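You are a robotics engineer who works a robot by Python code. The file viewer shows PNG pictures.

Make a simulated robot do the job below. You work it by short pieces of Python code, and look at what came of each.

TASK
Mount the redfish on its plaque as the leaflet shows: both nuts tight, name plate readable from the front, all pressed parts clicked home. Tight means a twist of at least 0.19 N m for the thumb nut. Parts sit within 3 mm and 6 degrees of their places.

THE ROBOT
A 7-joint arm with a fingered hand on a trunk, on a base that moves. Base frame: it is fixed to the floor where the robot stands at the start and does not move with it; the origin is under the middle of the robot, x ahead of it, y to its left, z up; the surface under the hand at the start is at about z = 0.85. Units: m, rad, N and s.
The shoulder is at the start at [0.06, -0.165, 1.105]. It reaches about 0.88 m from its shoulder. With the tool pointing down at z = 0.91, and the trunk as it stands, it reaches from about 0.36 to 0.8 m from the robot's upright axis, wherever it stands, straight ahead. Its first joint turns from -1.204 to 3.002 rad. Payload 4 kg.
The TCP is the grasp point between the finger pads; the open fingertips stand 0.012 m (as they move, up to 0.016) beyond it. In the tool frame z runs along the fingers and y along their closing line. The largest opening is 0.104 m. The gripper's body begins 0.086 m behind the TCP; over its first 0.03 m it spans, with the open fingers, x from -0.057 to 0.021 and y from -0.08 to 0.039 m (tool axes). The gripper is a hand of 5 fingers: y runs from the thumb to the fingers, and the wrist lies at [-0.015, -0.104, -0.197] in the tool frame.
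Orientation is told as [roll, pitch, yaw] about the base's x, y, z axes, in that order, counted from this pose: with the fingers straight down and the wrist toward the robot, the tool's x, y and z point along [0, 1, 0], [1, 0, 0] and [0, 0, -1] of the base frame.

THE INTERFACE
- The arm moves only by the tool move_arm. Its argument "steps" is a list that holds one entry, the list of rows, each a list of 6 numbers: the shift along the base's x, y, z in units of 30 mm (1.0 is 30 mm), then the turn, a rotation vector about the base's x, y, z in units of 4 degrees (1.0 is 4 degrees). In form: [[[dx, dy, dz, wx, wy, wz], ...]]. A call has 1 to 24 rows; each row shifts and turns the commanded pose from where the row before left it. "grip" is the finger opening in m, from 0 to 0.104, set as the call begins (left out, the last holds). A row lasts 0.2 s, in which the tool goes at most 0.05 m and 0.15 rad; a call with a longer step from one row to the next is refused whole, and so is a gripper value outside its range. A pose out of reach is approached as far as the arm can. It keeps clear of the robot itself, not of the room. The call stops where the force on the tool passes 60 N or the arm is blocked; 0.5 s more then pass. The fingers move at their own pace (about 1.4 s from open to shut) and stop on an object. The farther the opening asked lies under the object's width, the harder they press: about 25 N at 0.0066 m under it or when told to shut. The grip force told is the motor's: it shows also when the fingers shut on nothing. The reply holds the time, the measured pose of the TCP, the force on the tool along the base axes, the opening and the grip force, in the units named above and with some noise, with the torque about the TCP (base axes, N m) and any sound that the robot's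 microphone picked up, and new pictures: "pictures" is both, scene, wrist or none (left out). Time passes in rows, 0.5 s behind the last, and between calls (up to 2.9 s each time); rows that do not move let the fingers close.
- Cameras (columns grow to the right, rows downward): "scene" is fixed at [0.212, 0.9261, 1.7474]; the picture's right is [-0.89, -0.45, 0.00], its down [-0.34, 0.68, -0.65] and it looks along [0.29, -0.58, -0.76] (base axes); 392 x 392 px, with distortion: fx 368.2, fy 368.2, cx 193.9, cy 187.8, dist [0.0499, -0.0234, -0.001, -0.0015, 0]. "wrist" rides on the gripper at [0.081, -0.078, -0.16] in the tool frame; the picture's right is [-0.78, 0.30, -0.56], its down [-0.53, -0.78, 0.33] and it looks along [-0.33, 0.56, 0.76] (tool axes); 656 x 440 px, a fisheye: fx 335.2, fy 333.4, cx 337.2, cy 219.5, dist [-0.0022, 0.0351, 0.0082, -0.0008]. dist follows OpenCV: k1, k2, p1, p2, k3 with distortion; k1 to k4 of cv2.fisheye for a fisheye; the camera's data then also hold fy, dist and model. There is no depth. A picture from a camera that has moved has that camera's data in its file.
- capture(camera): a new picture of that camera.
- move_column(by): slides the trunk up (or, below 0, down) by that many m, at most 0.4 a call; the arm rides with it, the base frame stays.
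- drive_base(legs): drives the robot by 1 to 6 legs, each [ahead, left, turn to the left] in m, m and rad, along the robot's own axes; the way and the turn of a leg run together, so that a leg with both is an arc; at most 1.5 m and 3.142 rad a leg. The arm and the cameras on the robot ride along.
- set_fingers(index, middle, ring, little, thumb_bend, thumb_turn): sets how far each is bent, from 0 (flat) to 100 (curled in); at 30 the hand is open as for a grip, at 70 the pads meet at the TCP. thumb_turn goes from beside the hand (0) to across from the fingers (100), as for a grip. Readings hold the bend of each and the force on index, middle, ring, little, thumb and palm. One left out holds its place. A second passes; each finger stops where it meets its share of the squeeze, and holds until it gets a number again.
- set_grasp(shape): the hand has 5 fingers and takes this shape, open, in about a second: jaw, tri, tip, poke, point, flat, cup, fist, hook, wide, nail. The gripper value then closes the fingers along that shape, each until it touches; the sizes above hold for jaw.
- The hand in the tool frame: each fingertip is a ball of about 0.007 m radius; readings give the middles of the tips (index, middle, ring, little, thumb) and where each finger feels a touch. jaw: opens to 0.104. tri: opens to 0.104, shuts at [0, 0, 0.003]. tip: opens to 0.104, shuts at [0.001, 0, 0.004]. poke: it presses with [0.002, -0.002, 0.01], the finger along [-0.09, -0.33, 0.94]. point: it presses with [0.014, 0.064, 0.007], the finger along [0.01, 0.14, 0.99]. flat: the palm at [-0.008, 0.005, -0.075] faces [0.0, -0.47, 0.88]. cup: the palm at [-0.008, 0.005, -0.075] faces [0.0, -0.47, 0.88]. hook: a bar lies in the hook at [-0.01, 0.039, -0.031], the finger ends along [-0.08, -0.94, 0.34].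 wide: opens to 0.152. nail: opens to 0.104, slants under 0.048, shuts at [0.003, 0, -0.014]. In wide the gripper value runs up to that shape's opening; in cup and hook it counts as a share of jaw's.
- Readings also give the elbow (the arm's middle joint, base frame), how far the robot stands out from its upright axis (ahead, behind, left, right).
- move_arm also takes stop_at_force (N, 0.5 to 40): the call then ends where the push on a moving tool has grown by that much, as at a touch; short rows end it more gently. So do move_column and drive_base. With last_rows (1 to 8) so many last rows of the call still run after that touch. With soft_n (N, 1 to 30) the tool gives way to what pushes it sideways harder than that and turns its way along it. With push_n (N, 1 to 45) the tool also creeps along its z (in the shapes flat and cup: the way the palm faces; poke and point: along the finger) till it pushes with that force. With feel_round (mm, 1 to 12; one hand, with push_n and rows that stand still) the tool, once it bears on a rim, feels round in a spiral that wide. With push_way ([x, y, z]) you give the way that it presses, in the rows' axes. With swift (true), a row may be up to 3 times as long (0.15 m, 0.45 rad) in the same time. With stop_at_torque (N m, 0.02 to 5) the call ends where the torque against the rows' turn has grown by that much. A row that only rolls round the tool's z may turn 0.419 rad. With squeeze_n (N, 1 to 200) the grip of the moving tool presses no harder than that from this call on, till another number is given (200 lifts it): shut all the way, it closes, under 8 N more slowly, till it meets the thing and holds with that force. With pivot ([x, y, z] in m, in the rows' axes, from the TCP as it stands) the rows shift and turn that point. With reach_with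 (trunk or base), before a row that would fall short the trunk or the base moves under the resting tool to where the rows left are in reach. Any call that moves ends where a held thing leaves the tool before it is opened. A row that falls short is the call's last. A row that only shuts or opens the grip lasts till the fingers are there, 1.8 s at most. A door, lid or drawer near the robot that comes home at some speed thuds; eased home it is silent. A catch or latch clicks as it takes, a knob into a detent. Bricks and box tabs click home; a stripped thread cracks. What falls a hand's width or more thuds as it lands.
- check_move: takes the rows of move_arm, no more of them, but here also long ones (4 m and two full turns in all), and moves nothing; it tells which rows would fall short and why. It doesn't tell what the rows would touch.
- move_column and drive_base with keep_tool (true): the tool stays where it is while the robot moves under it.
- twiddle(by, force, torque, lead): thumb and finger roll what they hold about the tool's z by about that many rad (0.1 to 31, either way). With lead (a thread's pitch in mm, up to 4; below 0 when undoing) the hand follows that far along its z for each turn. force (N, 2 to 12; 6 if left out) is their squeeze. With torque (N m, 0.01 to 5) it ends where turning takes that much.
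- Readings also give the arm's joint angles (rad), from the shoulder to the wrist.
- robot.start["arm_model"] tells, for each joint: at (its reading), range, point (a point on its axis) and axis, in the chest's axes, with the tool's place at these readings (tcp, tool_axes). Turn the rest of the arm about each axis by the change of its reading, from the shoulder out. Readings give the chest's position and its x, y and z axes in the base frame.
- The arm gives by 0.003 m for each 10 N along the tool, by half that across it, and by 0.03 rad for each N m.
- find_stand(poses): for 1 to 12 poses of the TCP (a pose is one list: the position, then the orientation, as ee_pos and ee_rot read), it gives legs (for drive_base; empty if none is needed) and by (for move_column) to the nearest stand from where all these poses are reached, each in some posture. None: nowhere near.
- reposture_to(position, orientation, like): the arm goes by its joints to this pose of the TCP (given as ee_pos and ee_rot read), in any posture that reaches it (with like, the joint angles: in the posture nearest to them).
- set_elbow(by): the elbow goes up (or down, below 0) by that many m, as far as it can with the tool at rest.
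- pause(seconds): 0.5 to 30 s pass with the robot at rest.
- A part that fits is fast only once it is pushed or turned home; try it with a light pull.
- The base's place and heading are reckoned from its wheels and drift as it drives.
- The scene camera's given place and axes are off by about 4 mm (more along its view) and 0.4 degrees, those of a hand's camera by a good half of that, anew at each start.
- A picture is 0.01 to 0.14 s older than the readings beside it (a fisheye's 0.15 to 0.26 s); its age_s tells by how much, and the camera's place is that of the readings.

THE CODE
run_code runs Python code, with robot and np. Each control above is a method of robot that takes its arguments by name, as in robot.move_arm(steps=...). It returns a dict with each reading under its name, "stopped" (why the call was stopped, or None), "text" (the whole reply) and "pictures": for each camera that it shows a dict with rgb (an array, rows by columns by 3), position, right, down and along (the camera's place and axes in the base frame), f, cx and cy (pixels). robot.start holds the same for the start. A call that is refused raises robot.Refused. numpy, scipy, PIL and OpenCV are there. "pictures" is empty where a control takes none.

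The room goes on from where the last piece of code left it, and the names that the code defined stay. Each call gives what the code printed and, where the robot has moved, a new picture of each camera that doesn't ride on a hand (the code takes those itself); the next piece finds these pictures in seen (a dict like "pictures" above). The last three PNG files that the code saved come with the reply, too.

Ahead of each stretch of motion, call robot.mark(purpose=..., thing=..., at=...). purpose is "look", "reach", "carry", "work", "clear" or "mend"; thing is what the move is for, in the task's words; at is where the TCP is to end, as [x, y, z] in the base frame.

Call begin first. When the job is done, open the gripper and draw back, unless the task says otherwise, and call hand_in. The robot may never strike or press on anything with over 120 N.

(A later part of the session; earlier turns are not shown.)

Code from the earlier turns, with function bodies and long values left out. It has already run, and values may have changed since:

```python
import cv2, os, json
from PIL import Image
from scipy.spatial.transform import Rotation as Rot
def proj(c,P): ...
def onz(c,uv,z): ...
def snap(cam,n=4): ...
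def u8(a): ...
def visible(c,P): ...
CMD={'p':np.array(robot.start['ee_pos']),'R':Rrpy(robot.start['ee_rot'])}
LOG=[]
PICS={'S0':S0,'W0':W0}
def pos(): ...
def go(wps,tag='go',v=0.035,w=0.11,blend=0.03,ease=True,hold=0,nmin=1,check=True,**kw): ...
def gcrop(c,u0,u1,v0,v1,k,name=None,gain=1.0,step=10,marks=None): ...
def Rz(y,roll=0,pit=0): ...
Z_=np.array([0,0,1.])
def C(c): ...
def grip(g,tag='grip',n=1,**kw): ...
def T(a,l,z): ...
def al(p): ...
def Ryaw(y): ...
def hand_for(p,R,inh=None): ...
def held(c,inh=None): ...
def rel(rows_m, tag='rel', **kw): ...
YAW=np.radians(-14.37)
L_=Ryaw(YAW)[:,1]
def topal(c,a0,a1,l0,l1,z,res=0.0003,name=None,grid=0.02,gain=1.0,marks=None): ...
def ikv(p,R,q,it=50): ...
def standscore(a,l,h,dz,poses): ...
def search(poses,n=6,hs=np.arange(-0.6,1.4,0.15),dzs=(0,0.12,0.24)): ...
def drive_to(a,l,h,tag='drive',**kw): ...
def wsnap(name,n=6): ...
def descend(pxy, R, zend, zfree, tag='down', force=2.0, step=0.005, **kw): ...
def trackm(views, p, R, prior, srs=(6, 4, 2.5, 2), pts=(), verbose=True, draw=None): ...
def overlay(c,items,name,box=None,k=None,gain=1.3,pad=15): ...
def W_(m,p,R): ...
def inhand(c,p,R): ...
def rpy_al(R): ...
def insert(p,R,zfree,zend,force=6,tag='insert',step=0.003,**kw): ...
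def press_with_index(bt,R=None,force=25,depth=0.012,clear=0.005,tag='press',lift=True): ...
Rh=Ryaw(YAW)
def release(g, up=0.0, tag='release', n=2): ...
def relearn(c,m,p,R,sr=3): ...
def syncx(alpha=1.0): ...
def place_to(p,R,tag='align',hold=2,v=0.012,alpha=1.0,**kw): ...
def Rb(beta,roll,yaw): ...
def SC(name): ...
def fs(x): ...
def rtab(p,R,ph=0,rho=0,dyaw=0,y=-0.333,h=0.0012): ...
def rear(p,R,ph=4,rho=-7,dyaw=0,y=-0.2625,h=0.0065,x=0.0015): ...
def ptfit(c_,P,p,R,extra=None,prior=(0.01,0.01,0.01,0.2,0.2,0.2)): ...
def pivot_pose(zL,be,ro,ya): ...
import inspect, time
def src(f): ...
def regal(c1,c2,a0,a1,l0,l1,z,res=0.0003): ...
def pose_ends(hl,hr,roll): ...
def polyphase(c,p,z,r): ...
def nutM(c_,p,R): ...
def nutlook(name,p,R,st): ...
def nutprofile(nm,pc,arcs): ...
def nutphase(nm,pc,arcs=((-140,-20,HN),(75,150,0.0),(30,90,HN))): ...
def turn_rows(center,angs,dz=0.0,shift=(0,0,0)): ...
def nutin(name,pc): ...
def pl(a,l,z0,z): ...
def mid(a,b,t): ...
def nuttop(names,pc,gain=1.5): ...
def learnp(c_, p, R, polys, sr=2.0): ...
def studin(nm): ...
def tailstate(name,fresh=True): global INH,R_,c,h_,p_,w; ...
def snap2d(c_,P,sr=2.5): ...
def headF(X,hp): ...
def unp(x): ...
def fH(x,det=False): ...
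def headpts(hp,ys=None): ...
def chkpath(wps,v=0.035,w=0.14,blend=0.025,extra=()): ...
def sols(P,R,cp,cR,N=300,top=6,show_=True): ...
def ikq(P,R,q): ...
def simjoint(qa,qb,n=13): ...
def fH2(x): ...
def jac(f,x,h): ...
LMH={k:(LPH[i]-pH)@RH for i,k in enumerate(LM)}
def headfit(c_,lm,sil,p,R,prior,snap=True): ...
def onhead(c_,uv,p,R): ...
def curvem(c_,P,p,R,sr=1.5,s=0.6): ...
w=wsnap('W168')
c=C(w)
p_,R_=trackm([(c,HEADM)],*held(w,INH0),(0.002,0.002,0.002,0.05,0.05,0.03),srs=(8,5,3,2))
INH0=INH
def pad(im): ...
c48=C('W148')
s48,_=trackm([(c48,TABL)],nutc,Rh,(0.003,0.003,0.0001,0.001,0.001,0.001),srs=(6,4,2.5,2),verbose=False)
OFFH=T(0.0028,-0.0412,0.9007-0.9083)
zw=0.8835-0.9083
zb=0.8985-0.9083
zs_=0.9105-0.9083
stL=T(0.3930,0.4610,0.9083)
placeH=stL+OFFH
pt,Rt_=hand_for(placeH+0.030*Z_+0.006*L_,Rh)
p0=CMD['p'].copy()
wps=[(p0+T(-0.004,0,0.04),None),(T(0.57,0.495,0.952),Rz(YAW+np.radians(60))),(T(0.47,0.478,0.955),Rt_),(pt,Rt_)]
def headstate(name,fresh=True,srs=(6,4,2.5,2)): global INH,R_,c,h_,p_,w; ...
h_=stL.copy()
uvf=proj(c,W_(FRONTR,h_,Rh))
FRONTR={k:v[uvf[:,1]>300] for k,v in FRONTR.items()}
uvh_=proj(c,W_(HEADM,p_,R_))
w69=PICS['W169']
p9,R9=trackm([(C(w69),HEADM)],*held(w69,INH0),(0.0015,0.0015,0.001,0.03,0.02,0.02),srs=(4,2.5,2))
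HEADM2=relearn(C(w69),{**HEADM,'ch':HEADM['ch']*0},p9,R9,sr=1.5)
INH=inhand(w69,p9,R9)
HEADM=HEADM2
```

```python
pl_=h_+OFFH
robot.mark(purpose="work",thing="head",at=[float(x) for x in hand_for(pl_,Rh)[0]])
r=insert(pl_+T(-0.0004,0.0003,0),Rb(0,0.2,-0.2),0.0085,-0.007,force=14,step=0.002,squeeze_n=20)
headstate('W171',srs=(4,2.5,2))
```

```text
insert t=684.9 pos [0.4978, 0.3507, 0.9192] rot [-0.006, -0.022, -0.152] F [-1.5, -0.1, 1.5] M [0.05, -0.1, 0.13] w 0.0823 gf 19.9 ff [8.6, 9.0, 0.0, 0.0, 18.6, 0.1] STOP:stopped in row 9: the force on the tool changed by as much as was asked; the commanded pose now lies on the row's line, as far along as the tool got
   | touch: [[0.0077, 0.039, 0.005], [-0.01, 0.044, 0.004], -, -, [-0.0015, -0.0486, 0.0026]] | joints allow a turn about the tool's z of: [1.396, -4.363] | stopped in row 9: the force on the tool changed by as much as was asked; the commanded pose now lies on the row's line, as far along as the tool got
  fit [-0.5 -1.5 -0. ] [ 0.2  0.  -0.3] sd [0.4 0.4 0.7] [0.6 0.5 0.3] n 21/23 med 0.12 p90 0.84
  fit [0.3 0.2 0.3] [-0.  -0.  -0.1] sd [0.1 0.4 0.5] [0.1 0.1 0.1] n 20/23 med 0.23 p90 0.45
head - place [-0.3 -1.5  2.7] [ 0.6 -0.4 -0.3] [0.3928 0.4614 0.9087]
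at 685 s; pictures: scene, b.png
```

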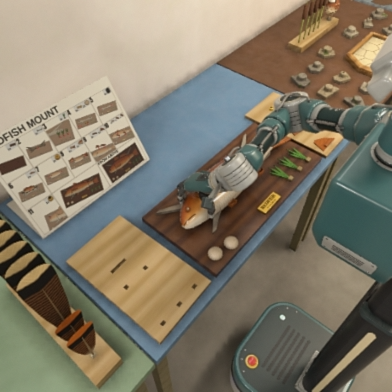

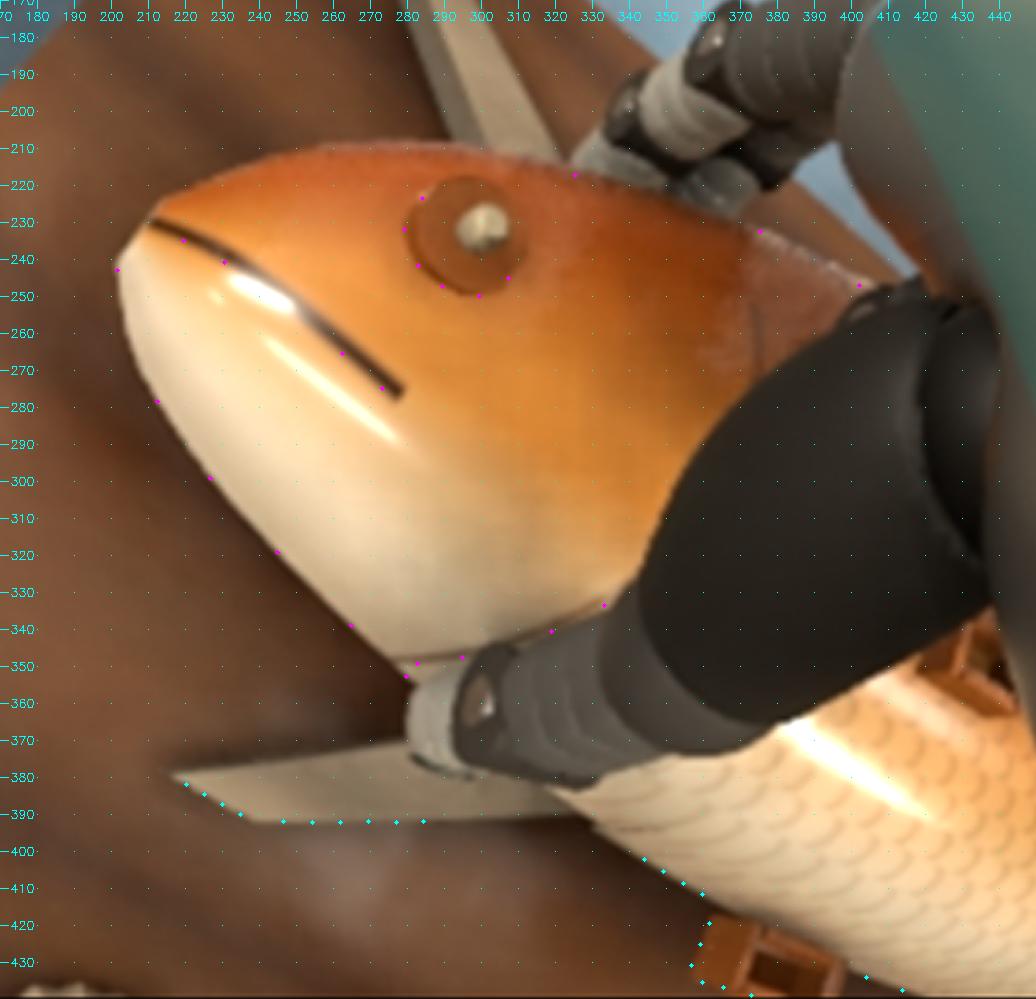

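```python
gcrop(c,300,400,360,420,10,'c.png',gain=1.0)
PICS['S171']=snap('scene',8)
gcrop(PICS['S171'],165,245,170,240,13,'a.png',gain=1.2,marks=proj(SC('S171'),np.array([LMH['peg'],LMH['mnose']])@Rh.T+pl_))
print([ (t,r_['ee_pos'][2]) for t,r_ in LOG[-3:]], hand_for(pl_,Rh)[0])
```

```text
[('carry', 0.9435), ('align', 0.9257), ('insert', 0.9192)] [0.4972 0.352  0.9158]
at 685 s; pictures: c.png, a.png
```

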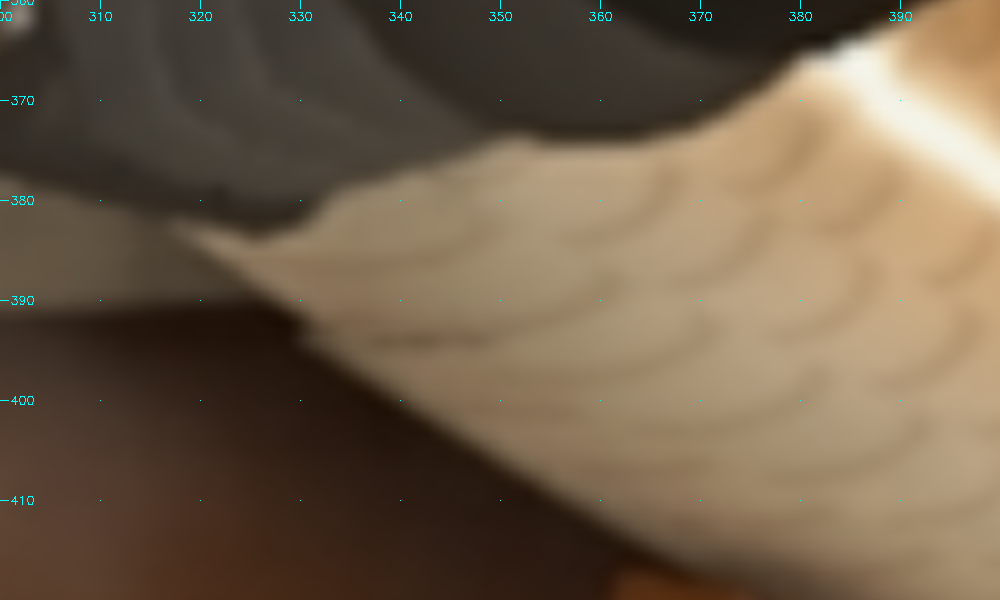

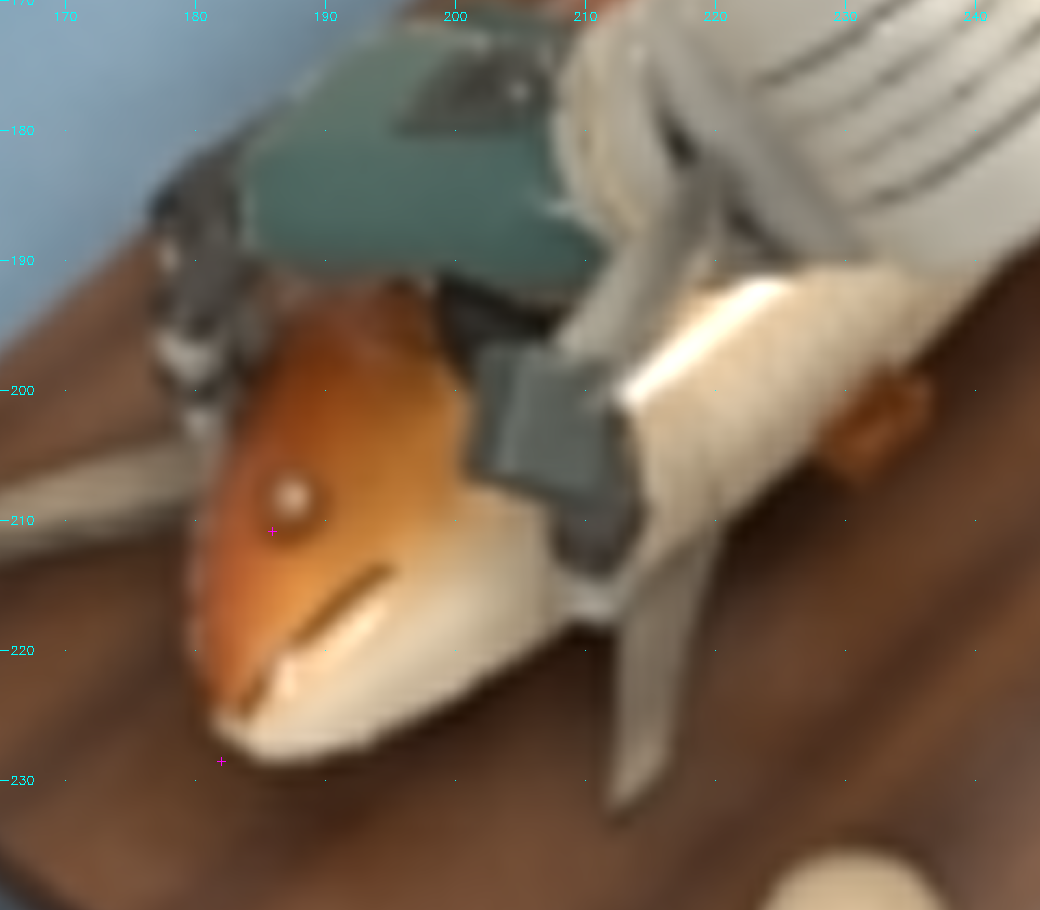

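```python
r=rel([(-0.0001,0,-0.0015)]*9,tag='press',stop_at_force=25,squeeze_n=200)
headstate('W172',srs=(4,2.5,2)); gcrop(c,300,400,360,420,10,'c.png',gain=1.0);
```

```text
press t=687.0 pos [0.4958, 0.3502, 0.9158] rot [-0.015, -0.021, -0.148] F [-1.6, 1.2, 21.7] M [-0.22, 0.2, -0.04] w 0.0824 gf 25.1 ff [10.1, 10.4, 7.3, 0.0, 23.3, 0.1] 
   | touch: [[0.0071, 0.0393, 0.0054], [-0.0096, 0.0443, 0.0047], [-0.0301, 0.0116, -0.0324], -, [-0.0013, -0.0483, 0.0028]] | joints allow a turn about the tool's z of: [1.396, -4.363] | heard: snap
  fit [ 0.5 -0.2  0.3] [-0.7  0.3  0. ] sd [0.5 0.4 0.7] [0.6 0.5 0.3] n 21/23 med 0.12 p90 0.46
  fit [-1.1 -0.8  0.4] [-0.  0.  0.] sd [0.1 0.4 0.5] [0.1 0.1 0.1] n 19/23 med 0.11 p90 0.55
head - place [ 0.2 -1.2 -0.6] [-0.4 -0.1 -0.1] [0.3917 0.4606 0.9092]
at 687 s; pictures: scene, b.png, c.png
```

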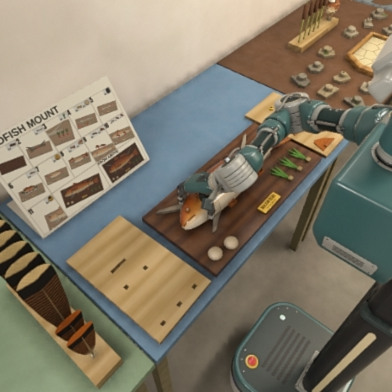

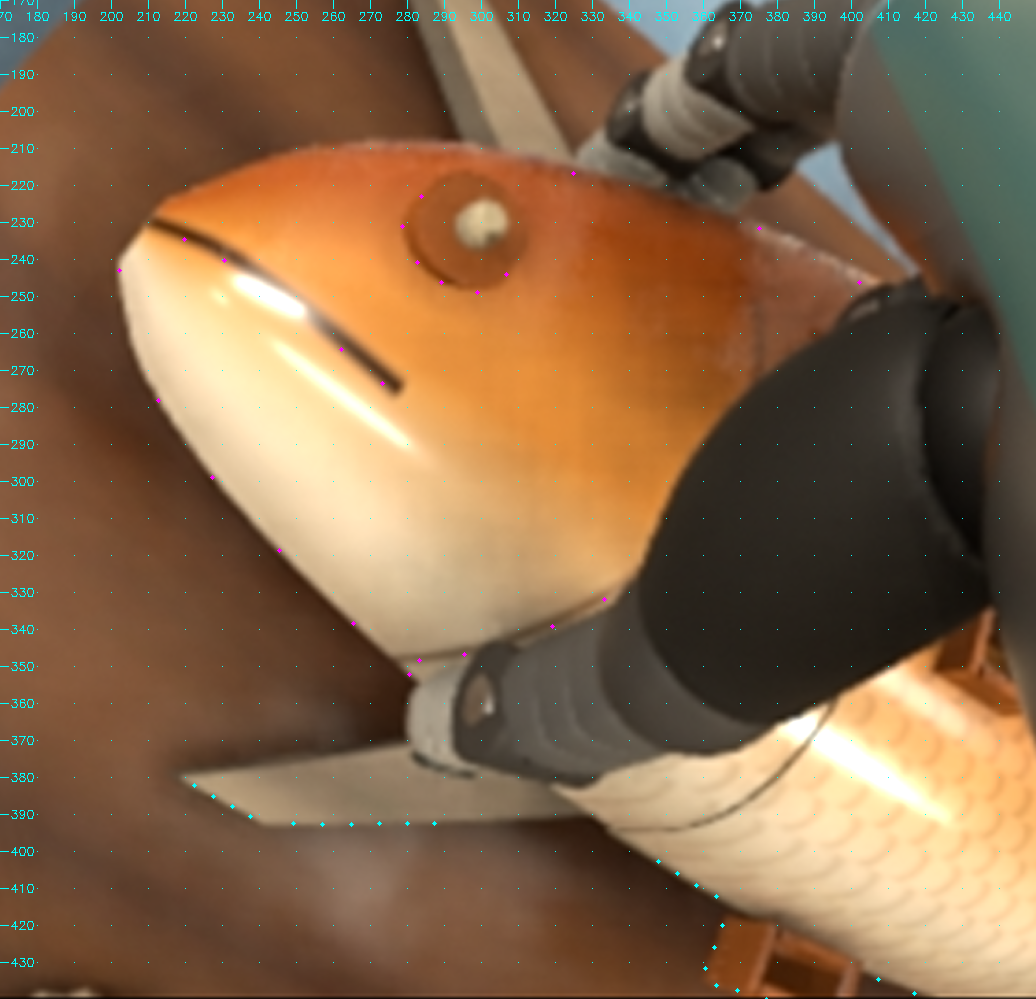

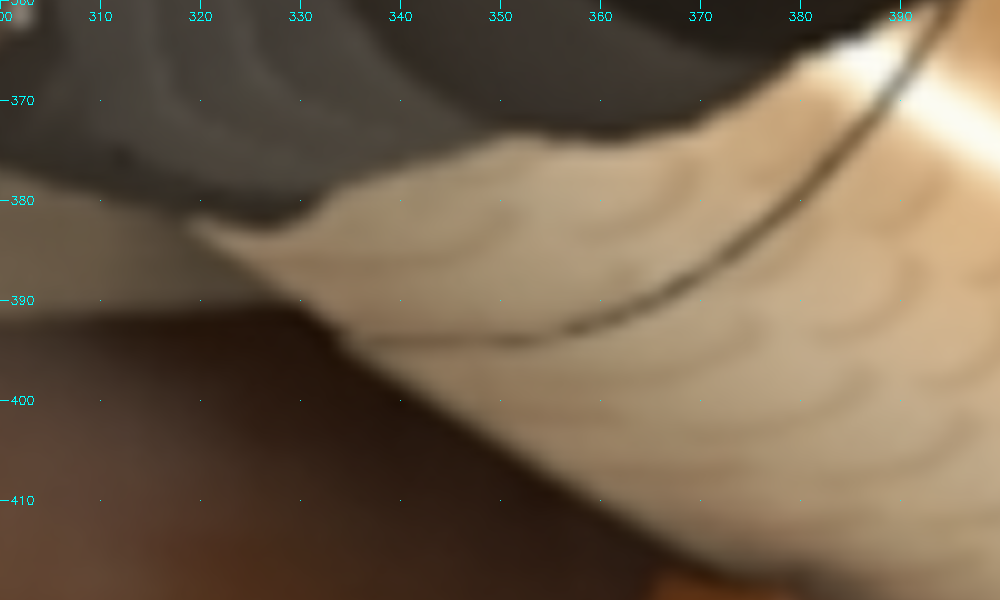

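```python
dz=pos()[2]-CMD['p'][2]; print(dz)
r=rel([(0,0,(dz+0.004)/5)]*5+[(0,0,0)]*2,tag='pull')
headstate('W173',srs=(4,2.5,2)); gcrop(c,300,400,360,420,10,'c.png',gain=1.0);
```

```text
0.010099999999999443
pull t=688.4 pos [0.495, 0.351, 0.9173] rot [-0.012, -0.015, -0.15] F [2.1, 0.6, -4.3] M [-0.02, 0.02, 0.05] w 0.0845 gf 24.6 ff [12.0, 12.7, 0.0, 0.0, 22.2, 0.1] 
   | mean force: [2.12, 0.9, -3.85] | touch: [[0.0078, 0.0408, 0.0053], [-0.0091, 0.0454, 0.0057], -, -, [-0.001, -0.0457, 0.0038]] | joints allow a turn about the tool's z of: [1.396, -4.363]
  fit [1.  0.4 0. ] [-0.6 -0.3 -0.2] sd [0.4 0.4 0.7] [0.6 0.5 0.3] n 22/23 med 0.10 p90 0.34
  fit [ 0.4  1.3 -0.1] [-0. -0. -0.] sd [0.1 0.4 0.5] [0.1 0.1 0.1] n 21/23 med 0.18 p90 0.53
head - place [-0.3 -2.2  0.7] [-1.  -0.1 -0.4] [0.3921 0.4619 0.9091]
at 688 s; pictures: scene, b.png, c.png
```

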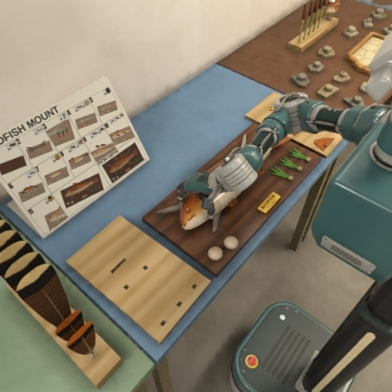

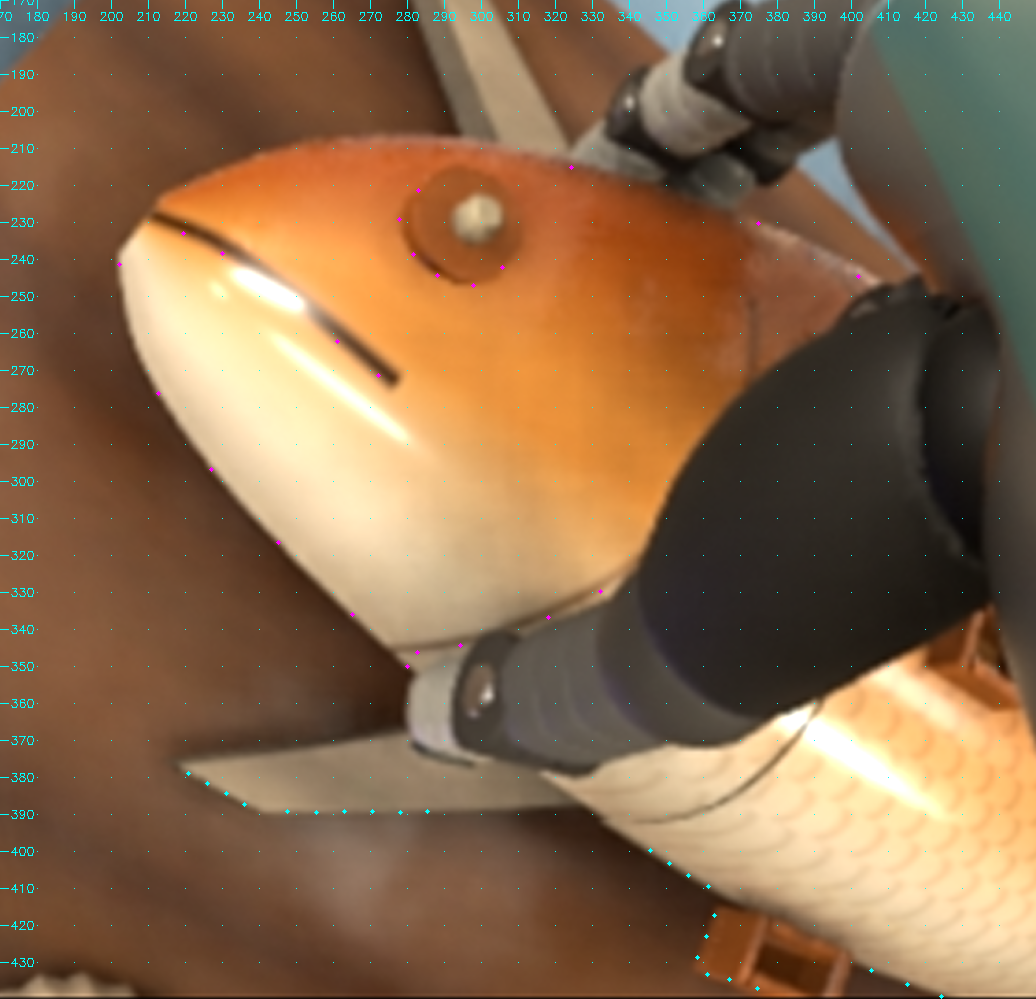

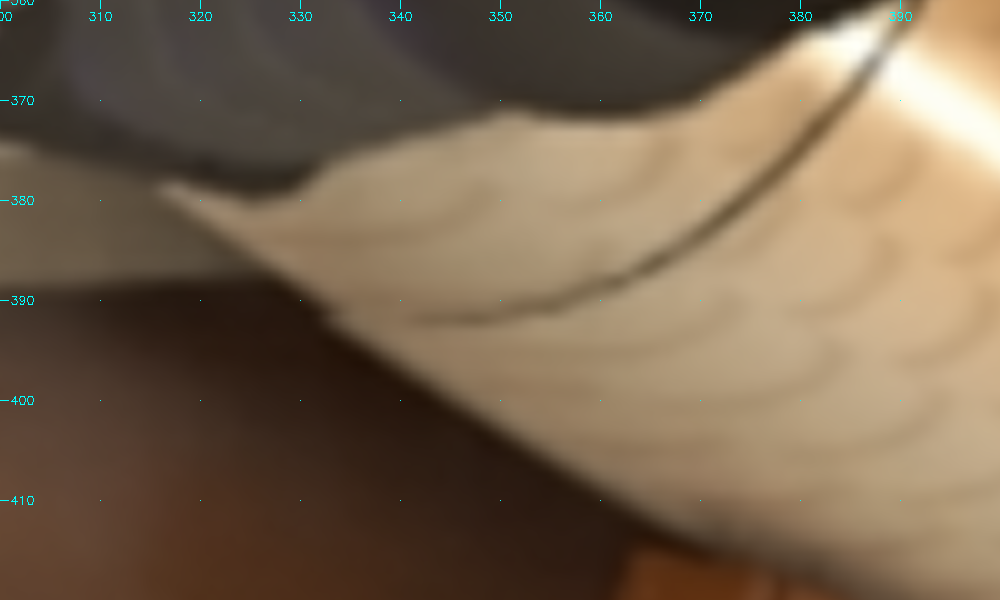

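```python
lst=[]
for k in PICS:
    if k[0]=='W':
        c_=C(k); P=np.array([T(0.437,-0.06,0.87),T(0.437,-0.15,0.87),T(0.365,-0.09,0.87),T(0.31,-0.17,0.87),T(0.265,-0.06,0.87)]); vv=visible(c_,P)
        if vv[2:].any(): print(k,vv.astype(int),al(np.array(c_['position'])).round(3))
gcrop(C('W18'),0,656,0,440,2,'a.png',gain=1.0,step=40)
# leaflet, flattened
c_=C('W164'); B0=T(0.682,0.374,0.85); U=T(0.5,0,0.866); res=0.0003
uu=np.arange(0.30,0,-res); ll=np.arange(0.42,-0.005,-res); G=B0+uu[:,None,None]*U+ll[None,:,None]*L_
def flat(c_):
    uv=proj(c_,G).astype(np.float32); return u8(0.95*cv2.remap(c_['rgb'].astype(np.float32),uv[...,0],uv[...,1],cv2.INTER_CUBIC))
Image.fromarray(flat(C('W1'))).save('b.png'); Image.fromarray(flat(C('W154'))).save('c.png')
```

```text
W18 [1 1 1 1 1] [0.338 0.131 1.072]
W19 [1 0 1 1 1] [0.34  0.131 1.055]
W20 [1 0 1 1 1] [0.345 0.13  1.044]
W21 [1 0 1 1 1] [0.337 0.12  1.052]
W22 [1 0 1 1 1] [0.34  0.124 1.045]
W23 [1 0 1 1 1] [0.34  0.123 1.045]
W24 [1 0 1 1 1] [0.339 0.123 1.046]
W25 [1 0 1 1 1] [0.34  0.141 1.053]
W26 [1 0 1 1 1] [0.336 0.13  1.044]
W29 [1 0 1 1 1] [0.336 0.185 1.066]
W30 [1 0 1 1 1] [0.334 0.187 1.055]
W31 [1 0 1 1 1] [0.333 0.183 1.045]
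W32 [1 0 1 1 1] [0.334 0.181 1.047]
W35 [1 0 1 1 1] [0.342 0.243 1.077]
W36 [0 0 1 1 1] [0.327 0.239 1.056]
W37 [0 0 1 1 1] [0.327 0.237 1.057]
W38 [0 0 1 1 1] [0.329 0.238 1.048]
W71 [0 0 0 0 1] [0.359 0.247 1.125]
W72 [0 0 0 0 1] [0.351 0.262 1.091]
W74 [0 0 0 0 1] [0.349 0.249 1.149]
W115 [1 0 1 0 0] [0.319 0.307 1.079]
W116 [0 0 1 0 0] [0.318 0.303 1.07 ]
W135 [0 0 1 0 0] [0.306 0.208 1.067]
W158 [0 0 1 0 0] [0.32  0.223 1.104]
W159 [0 0 1 0 0] [0.318 0.232 1.082]
W160 [0 0 1 0 0] [0.319 0.232 1.072]
W161 [0 0 1 0 0] [0.316 0.231 1.07 ]
W162 [0 0 1 0 0] [0.316 0.232 1.072]
W163 [0 0 1 0 0] [0.316 0.232 1.072]
at 688 s; pictures: a.png, b.png, c.png
```

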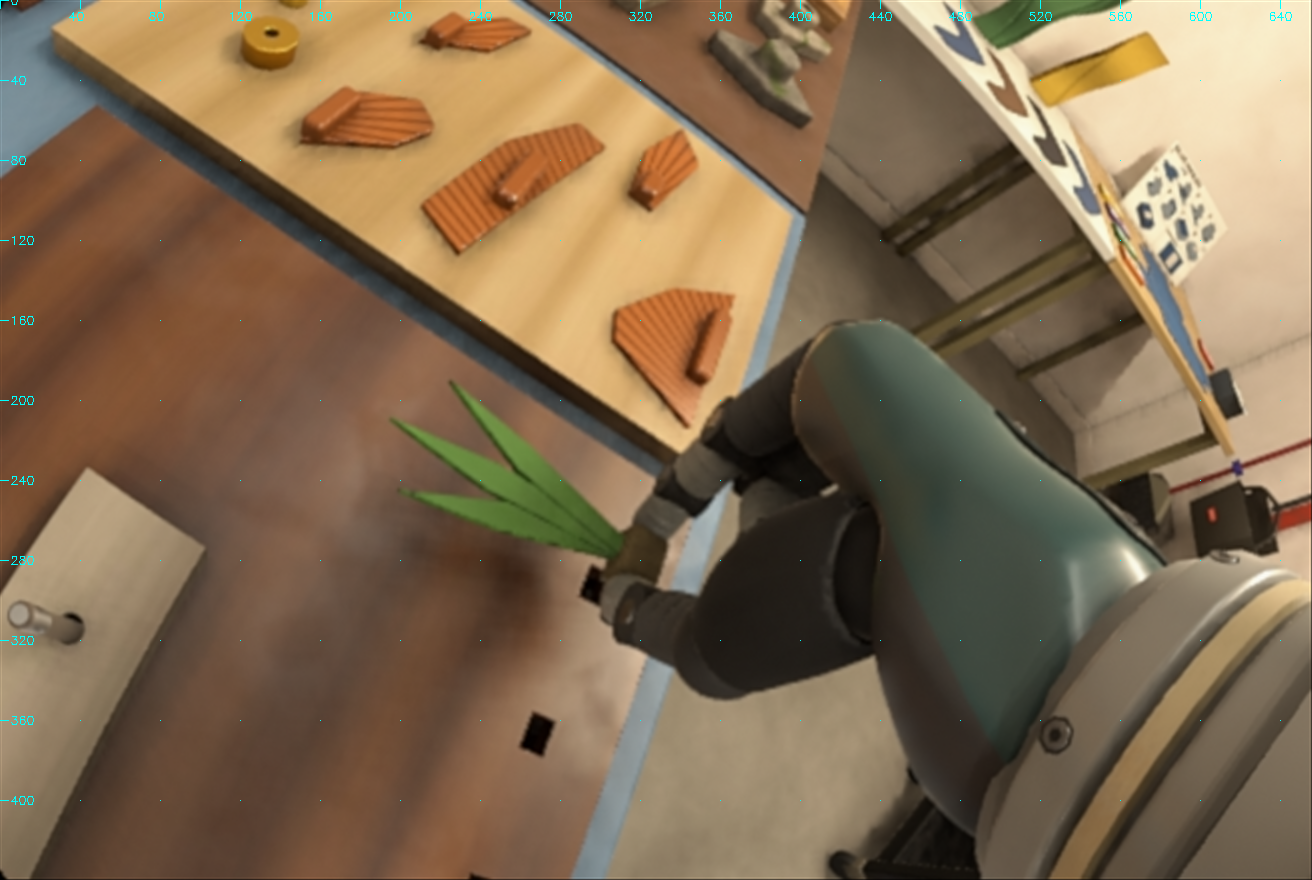

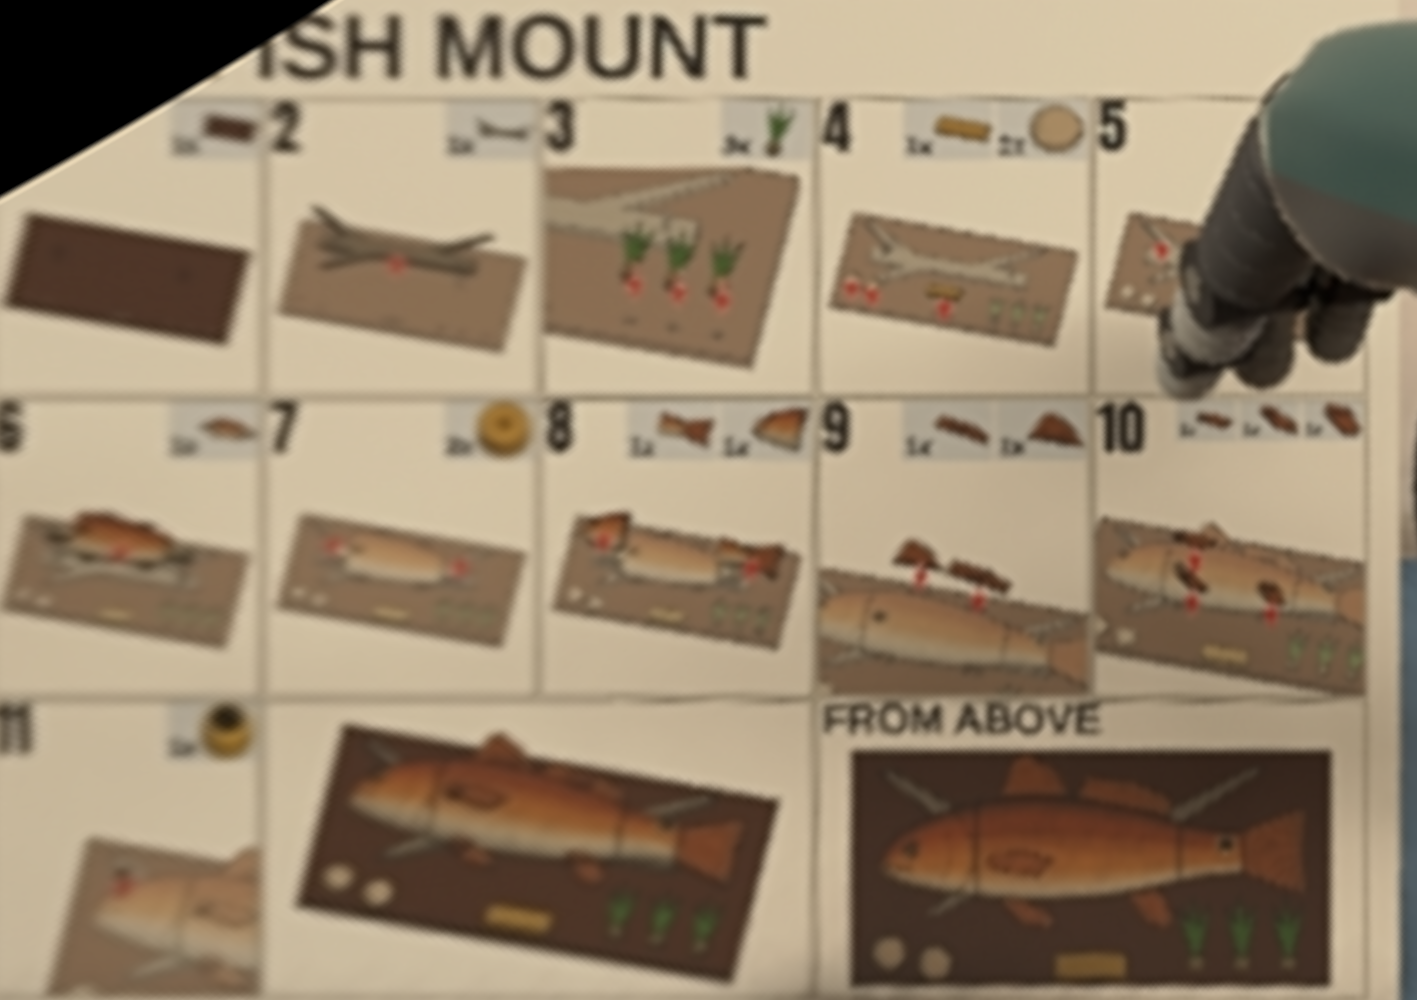

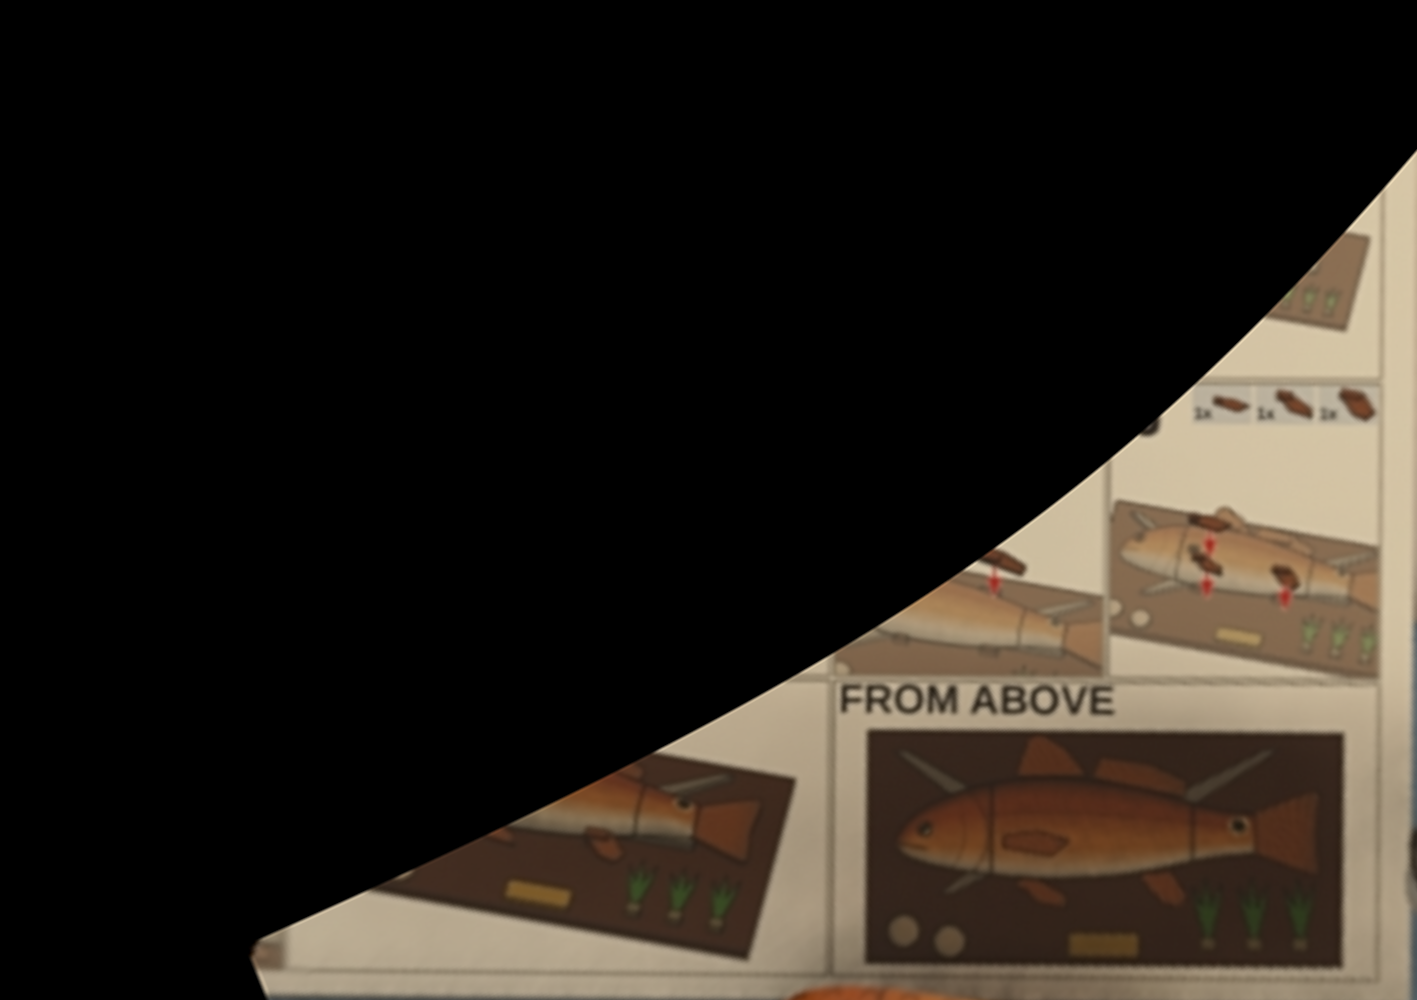

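```python
c18=C('W18'); print(al(onz(c18,(36,313.5),0.883)))
i1=topal(c18,0.22,0.48,-0.23,-0.01,0.868,res=0.0003,grid=0.01); i2=topal(C('W35'),0.22,0.48,-0.23,-0.01,0.868,res=0.0003,grid=0.01)
Image.fromarray(np.hstack([i1,i2])).save('a.png')
FP={'d2':((0.362,-0.09),(0.453,0.249,0.925)),'d1':((0.252,-0.062),(0.463,0.348,0.925)),'pec':((0.31,-0.145),(0.380,0.394,0.968)),'pel':((0.438,-0.15),(0.329,0.375,0.925)),'ana':((0.438,-0.06),(0.337,0.223,0.925)),'eye':((0.5065,-0.114),(0.395,0.499,0.945))}
poses=[]
for k,(pk,pc_) in FP.items(): poses+=[(pk[0],pk[1],0.87,0),(pc_[0],pc_[1],pc_[2],0)]
res=search(poses,n=12,hs=np.arange(-0.3,0.8,0.15),dzs=(0,0.06,0.12,0.18))
print('here',standscore(-0.04,0.385,0,0.12,poses)[::4].round(2))
```

```text
[0.3902 0.143  0.883 ]
[[ 0.21 -0.15  0.25  0.    0.06]
 [ 0.2  -0.25  0.15  0.45  0.06]
 [ 0.2  -0.2   0.2   0.15  0.06]
 [ 0.2  -0.15  0.25  0.15  0.12]
 [ 0.2  -0.15  0.25  0.    0.12]
 [ 0.2  -0.25  0.15  0.45  0.12]
 [ 0.19 -0.25  0.15  0.6   0.06]
 [ 0.19 -0.25  0.15  0.6   0.12]
 [ 0.19 -0.2   0.2   0.3   0.12]
 [ 0.19 -0.2   0.2   0.15  0.  ]
 [ 0.19 -0.25  0.15  0.45  0.  ]
 [ 0.18 -0.2   0.2   0.45  0.12]]
here [ 0.13  0.29  0.39  0.36 -0.66  0.23 -0.73  0.08  0.27 -0.01 -0.19  0.44]
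at 688 s; pictures: a.png
```

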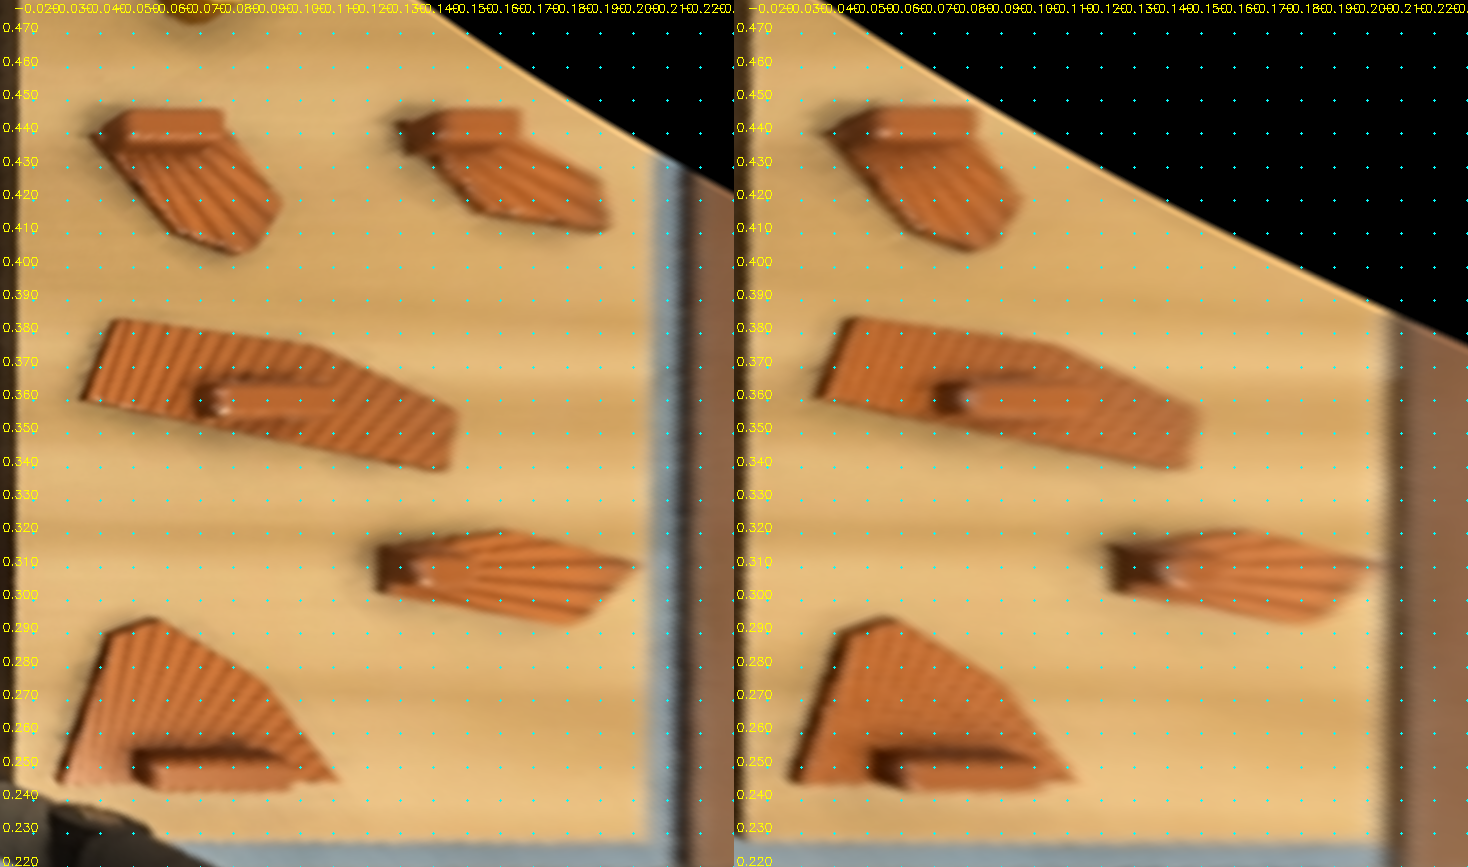

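```python
def Rlean(yaw_deg,lean_deg):
    # lean>0: the hand's top tilts away from the robot (toward +a)
    return Rot.from_rotvec(L_*np.radians(lean_deg)).as_matrix()@Rz(YAW+np.radians(yaw_deg))
SEQ=[('d2 pick',(0.360,-0.087,0.862),90,10),('d2',(0.453,0.249,0.91),90,10),('d1 pick',(0.249,-0.07,0.862),90,10),('d1',(0.463,0.348,0.91),90,10),
('pec pick',(0.309,-0.135,0.862),90,0),('pec',(0.380,0.394,0.955),90,0),('pel pick',(0.44,-0.148,0.862),90,-15),('pel',(0.329,0.375,0.91),90,-15),('ana pick',(0.44,-0.06,0.862),90,-15),('ana',(0.337,0.223,0.91),90,-15),('eye pick',(0.5065,-0.114,0.858),70,0),('eye',(0.395,0.499,0.93),70,0)]
ST=np.array([(a,l,h,dz) for a in (-0.25,-0.2,-0.15,-0.1,-0.05) for l in np.arange(-0.1,0.41,0.05) for h in (-0.15,0,0.15,0.3,0.45,0.6,0.8) for dz in (0.0,0.06,0.12)])
def evalseq(ST,SEQ,q0):
    N=len(ST); cps=np.array([T(a,l,1.104+dz) for a,l,h,dz in ST]); cRs=np.array([Ryaw(YAW+h) for a,l,h,dz in ST]); q=np.tile(q0,(N,1)); M=[];E=[];Q=[]
    prev=None
    for nm,P,y,le in SEQ:
        P=T(*P); R=Rlean(y,le)
        for t in ((1,) if prev is None else (0.5,1)):
            Pt=P if t==1 else (P+prev)/2+[0,0,0.06]
            q,m,pts=ikv(np.einsum('nji,nj->ni',cRs,Pt-cps),np.einsum('nji,jk->nik',cRs,R),q,it=40 if prev is None else 14)
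            M.append(m); E.append(pts[:,3,2]+cps[:,2]); Q.append(q.copy())
        prev=P
    return np.array(M).T,np.array(E).T,np.array(Q).transpose(1,0,2)
t0=time.time(); M,E,Q=evalseq(ST,SEQ,np.array([1.3,1.0,-1.3,1.8,1.5,-1.1,-0.5])); print(time.time()-t0)
sc_=M.min(1); o=np.argsort(-sc_)[:15]
for i in o: print(ST[i].round(2),sc_[i].round(2),M[i,::2].round(2),'elbow',E[i].min().round(2))
i=np.argmin(np.abs(ST-[-0.05,0.4,0,0.12]).sum(1)); print(ST[i],M[i,::2].round(2))
```

```text
9.082326412200928
[-0.15  0.15  0.3   0.06] 0.43 [0.67 0.74 0.58 0.47 0.55 0.79 0.63 0.67 0.81 0.43 0.61 0.52] elbow 1.05
[-0.15  0.15  0.3   0.  ] 0.42 [0.61 0.69 0.53 0.5  0.58 0.78 0.67 0.65 0.82 0.42 0.66 0.52] elbow 1.04
[-0.15  0.2   0.15  0.  ] 0.41 [0.49 0.67 0.66 0.44 0.65 0.75 0.72 0.64 0.8  0.46 0.41 0.48] elbow 1.06
[-0.15  0.1   0.45  0.06] 0.41 [0.59 0.8  0.46 0.5  0.48 0.79 0.47 0.7  0.76 0.41 0.79 0.55] elbow 1.03
[-0.2   0.15  0.6   0.  ] 0.4 [0.5  0.66 0.49 0.5  0.45 0.71 0.4  0.62 0.5  0.43 0.47 0.78] elbow 1.02
[-0.15  0.1   0.45  0.12] 0.4 [0.57 0.74 0.54 0.43 0.41 0.84 0.4  0.75 0.73 0.46 0.71 0.55] elbow 1.06
[-0.15  0.15  0.3   0.12] 0.4 [0.66 0.68 0.64 0.4  0.52 0.79 0.6  0.72 0.79 0.49 0.51 0.51] elbow 1.07
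[-0.15  0.2   0.3   0.06] 0.39 [0.63 0.73 0.56 0.6  0.48 0.81 0.56 0.56 0.71 0.39 0.46 0.66] elbow 1.04
[-0.15  0.1   0.45  0.  ] 0.39 [0.61 0.71 0.41 0.53 0.52 0.72 0.55 0.68 0.77 0.39 0.83 0.55] elbow 1.01
[-0.1   0.1   0.3   0.12] 0.38 [0.71 0.87 0.43 0.57 0.6  0.68 0.62 0.71 0.76 0.39 0.83 0.38] elbow 1.07
[-0.15  0.2   0.3   0.  ] 0.37 [0.53 0.66 0.57 0.62 0.53 0.76 0.61 0.54 0.73 0.37 0.52 0.67] elbow 1.03
[-0.15  0.05  0.6   0.06] 0.37 [0.54 0.83 0.37 0.51 0.49 0.79 0.42 0.73 0.67 0.4  0.63 0.58] elbow 1.03
[-0.2   0.05  0.8   0.  ] 0.37 [0.52 0.73 0.39 0.41 0.37 0.71 0.48 0.73 0.53 0.44 0.45 0.6 ] elbow 1.01
[-0.1   0.25  0.    0.06] 0.36 [0.53 0.75 0.7  0.66 0.68 0.74 0.72 0.5  0.78 0.36 0.39 0.47] elbow 1.08
[-0.1   0.2   0.15  0.12] 0.36 [0.71 0.85 0.64 0.68 0.58 0.78 0.64 0.55 0.79 0.36 0.58 0.5 ] elbow 1.07
[-0.05  0.4   0.    0.12] [ 0.39  0.76  0.58  0.82  0.52  0.54 -0.    0.23  0.61  0.32 -0.86  0.59]
at 688 s; pictures: none, as the robot has not moved
```

```python
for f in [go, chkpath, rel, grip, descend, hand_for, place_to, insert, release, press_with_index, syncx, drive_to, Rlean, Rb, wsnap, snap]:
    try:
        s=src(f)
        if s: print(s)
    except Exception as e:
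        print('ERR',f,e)
print(pos(), al(pos()))
```

```text
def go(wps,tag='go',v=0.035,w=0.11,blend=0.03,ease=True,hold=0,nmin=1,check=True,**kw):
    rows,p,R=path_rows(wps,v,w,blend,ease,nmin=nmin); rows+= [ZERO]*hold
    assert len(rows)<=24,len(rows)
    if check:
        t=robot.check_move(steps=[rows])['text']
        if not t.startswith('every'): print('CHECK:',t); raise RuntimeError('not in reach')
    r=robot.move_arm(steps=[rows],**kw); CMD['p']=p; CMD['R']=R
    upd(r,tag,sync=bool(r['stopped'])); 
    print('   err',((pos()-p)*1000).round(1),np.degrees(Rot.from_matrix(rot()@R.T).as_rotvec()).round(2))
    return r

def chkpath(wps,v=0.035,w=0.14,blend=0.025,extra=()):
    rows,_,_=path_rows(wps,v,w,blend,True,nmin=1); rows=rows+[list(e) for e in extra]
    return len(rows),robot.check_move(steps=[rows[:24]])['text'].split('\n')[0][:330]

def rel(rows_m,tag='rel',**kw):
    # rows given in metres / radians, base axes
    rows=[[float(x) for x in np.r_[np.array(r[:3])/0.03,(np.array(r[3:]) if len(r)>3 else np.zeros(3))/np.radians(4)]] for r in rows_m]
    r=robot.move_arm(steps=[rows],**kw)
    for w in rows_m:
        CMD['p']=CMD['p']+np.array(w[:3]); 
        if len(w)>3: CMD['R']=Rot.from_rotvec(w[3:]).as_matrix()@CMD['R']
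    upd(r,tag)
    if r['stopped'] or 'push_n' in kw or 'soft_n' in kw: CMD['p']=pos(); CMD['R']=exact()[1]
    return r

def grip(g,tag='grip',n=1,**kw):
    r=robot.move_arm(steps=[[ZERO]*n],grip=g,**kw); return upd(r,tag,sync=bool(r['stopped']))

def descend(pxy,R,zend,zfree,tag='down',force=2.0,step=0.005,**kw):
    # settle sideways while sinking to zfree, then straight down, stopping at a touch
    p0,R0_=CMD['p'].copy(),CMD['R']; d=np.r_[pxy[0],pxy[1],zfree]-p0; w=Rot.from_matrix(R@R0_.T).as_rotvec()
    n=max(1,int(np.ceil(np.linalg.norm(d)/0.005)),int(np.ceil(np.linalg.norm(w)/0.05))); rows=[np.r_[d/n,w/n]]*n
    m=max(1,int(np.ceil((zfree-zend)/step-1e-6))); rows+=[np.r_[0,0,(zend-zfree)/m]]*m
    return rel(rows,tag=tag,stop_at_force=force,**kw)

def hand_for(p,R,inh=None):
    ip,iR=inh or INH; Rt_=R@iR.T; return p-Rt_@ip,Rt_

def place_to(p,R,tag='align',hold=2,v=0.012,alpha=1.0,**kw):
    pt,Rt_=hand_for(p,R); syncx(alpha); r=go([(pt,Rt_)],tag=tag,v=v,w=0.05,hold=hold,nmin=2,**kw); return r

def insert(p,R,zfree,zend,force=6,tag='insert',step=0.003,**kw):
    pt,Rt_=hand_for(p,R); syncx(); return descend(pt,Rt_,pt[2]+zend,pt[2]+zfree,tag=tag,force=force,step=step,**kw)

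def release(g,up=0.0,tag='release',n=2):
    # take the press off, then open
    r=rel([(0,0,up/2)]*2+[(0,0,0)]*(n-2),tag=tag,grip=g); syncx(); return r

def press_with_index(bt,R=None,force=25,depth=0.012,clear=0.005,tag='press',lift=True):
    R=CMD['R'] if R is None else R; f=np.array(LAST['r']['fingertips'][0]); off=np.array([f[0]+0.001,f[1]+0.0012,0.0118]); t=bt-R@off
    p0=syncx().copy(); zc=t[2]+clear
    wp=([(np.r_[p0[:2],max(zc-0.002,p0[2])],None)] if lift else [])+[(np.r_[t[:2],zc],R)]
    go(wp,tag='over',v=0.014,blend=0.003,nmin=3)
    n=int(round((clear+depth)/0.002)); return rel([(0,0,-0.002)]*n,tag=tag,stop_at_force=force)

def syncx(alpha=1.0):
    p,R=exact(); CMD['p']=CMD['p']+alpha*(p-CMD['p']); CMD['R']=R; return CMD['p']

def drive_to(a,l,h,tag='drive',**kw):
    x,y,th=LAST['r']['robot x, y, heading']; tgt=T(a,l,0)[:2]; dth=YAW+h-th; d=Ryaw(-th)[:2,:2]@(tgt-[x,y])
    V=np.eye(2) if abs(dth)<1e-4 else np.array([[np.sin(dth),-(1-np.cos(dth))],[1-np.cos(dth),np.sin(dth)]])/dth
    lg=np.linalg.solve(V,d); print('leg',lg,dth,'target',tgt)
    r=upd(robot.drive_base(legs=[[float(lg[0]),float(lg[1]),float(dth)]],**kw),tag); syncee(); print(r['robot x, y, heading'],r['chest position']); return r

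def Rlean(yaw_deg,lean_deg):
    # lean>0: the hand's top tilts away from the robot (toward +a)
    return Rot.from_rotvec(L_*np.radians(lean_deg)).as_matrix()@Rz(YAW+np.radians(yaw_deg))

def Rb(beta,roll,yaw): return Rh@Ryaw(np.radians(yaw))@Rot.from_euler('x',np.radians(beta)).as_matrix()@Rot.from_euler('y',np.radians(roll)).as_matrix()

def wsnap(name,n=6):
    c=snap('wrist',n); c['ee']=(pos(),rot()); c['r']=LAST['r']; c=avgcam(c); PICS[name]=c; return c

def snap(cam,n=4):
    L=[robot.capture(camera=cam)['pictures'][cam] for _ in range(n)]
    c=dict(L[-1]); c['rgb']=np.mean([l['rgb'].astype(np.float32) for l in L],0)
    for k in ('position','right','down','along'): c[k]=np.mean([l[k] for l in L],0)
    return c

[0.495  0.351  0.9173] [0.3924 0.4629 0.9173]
at 688 s; pictures: none, as the robot has not moved
```

```python
from PIL import Image
s=snap('scene',6)
Image.fromarray(np.clip(s['rgb'],0,255).astype(np.uint8)).resize((1176,1176),Image.LANCZOS).save('scene_now.png')
topal(C('W35'),0.20,0.56,-0.20,0.0,0.868,0.0003,'tray35.png')
topal(C('W75'),0.20,0.56,-0.20,0.0,0.868,0.0003,'tray75.png')
```

```text
at 688 s; pictures: scene_now.png, tray35.png, tray75.png
```

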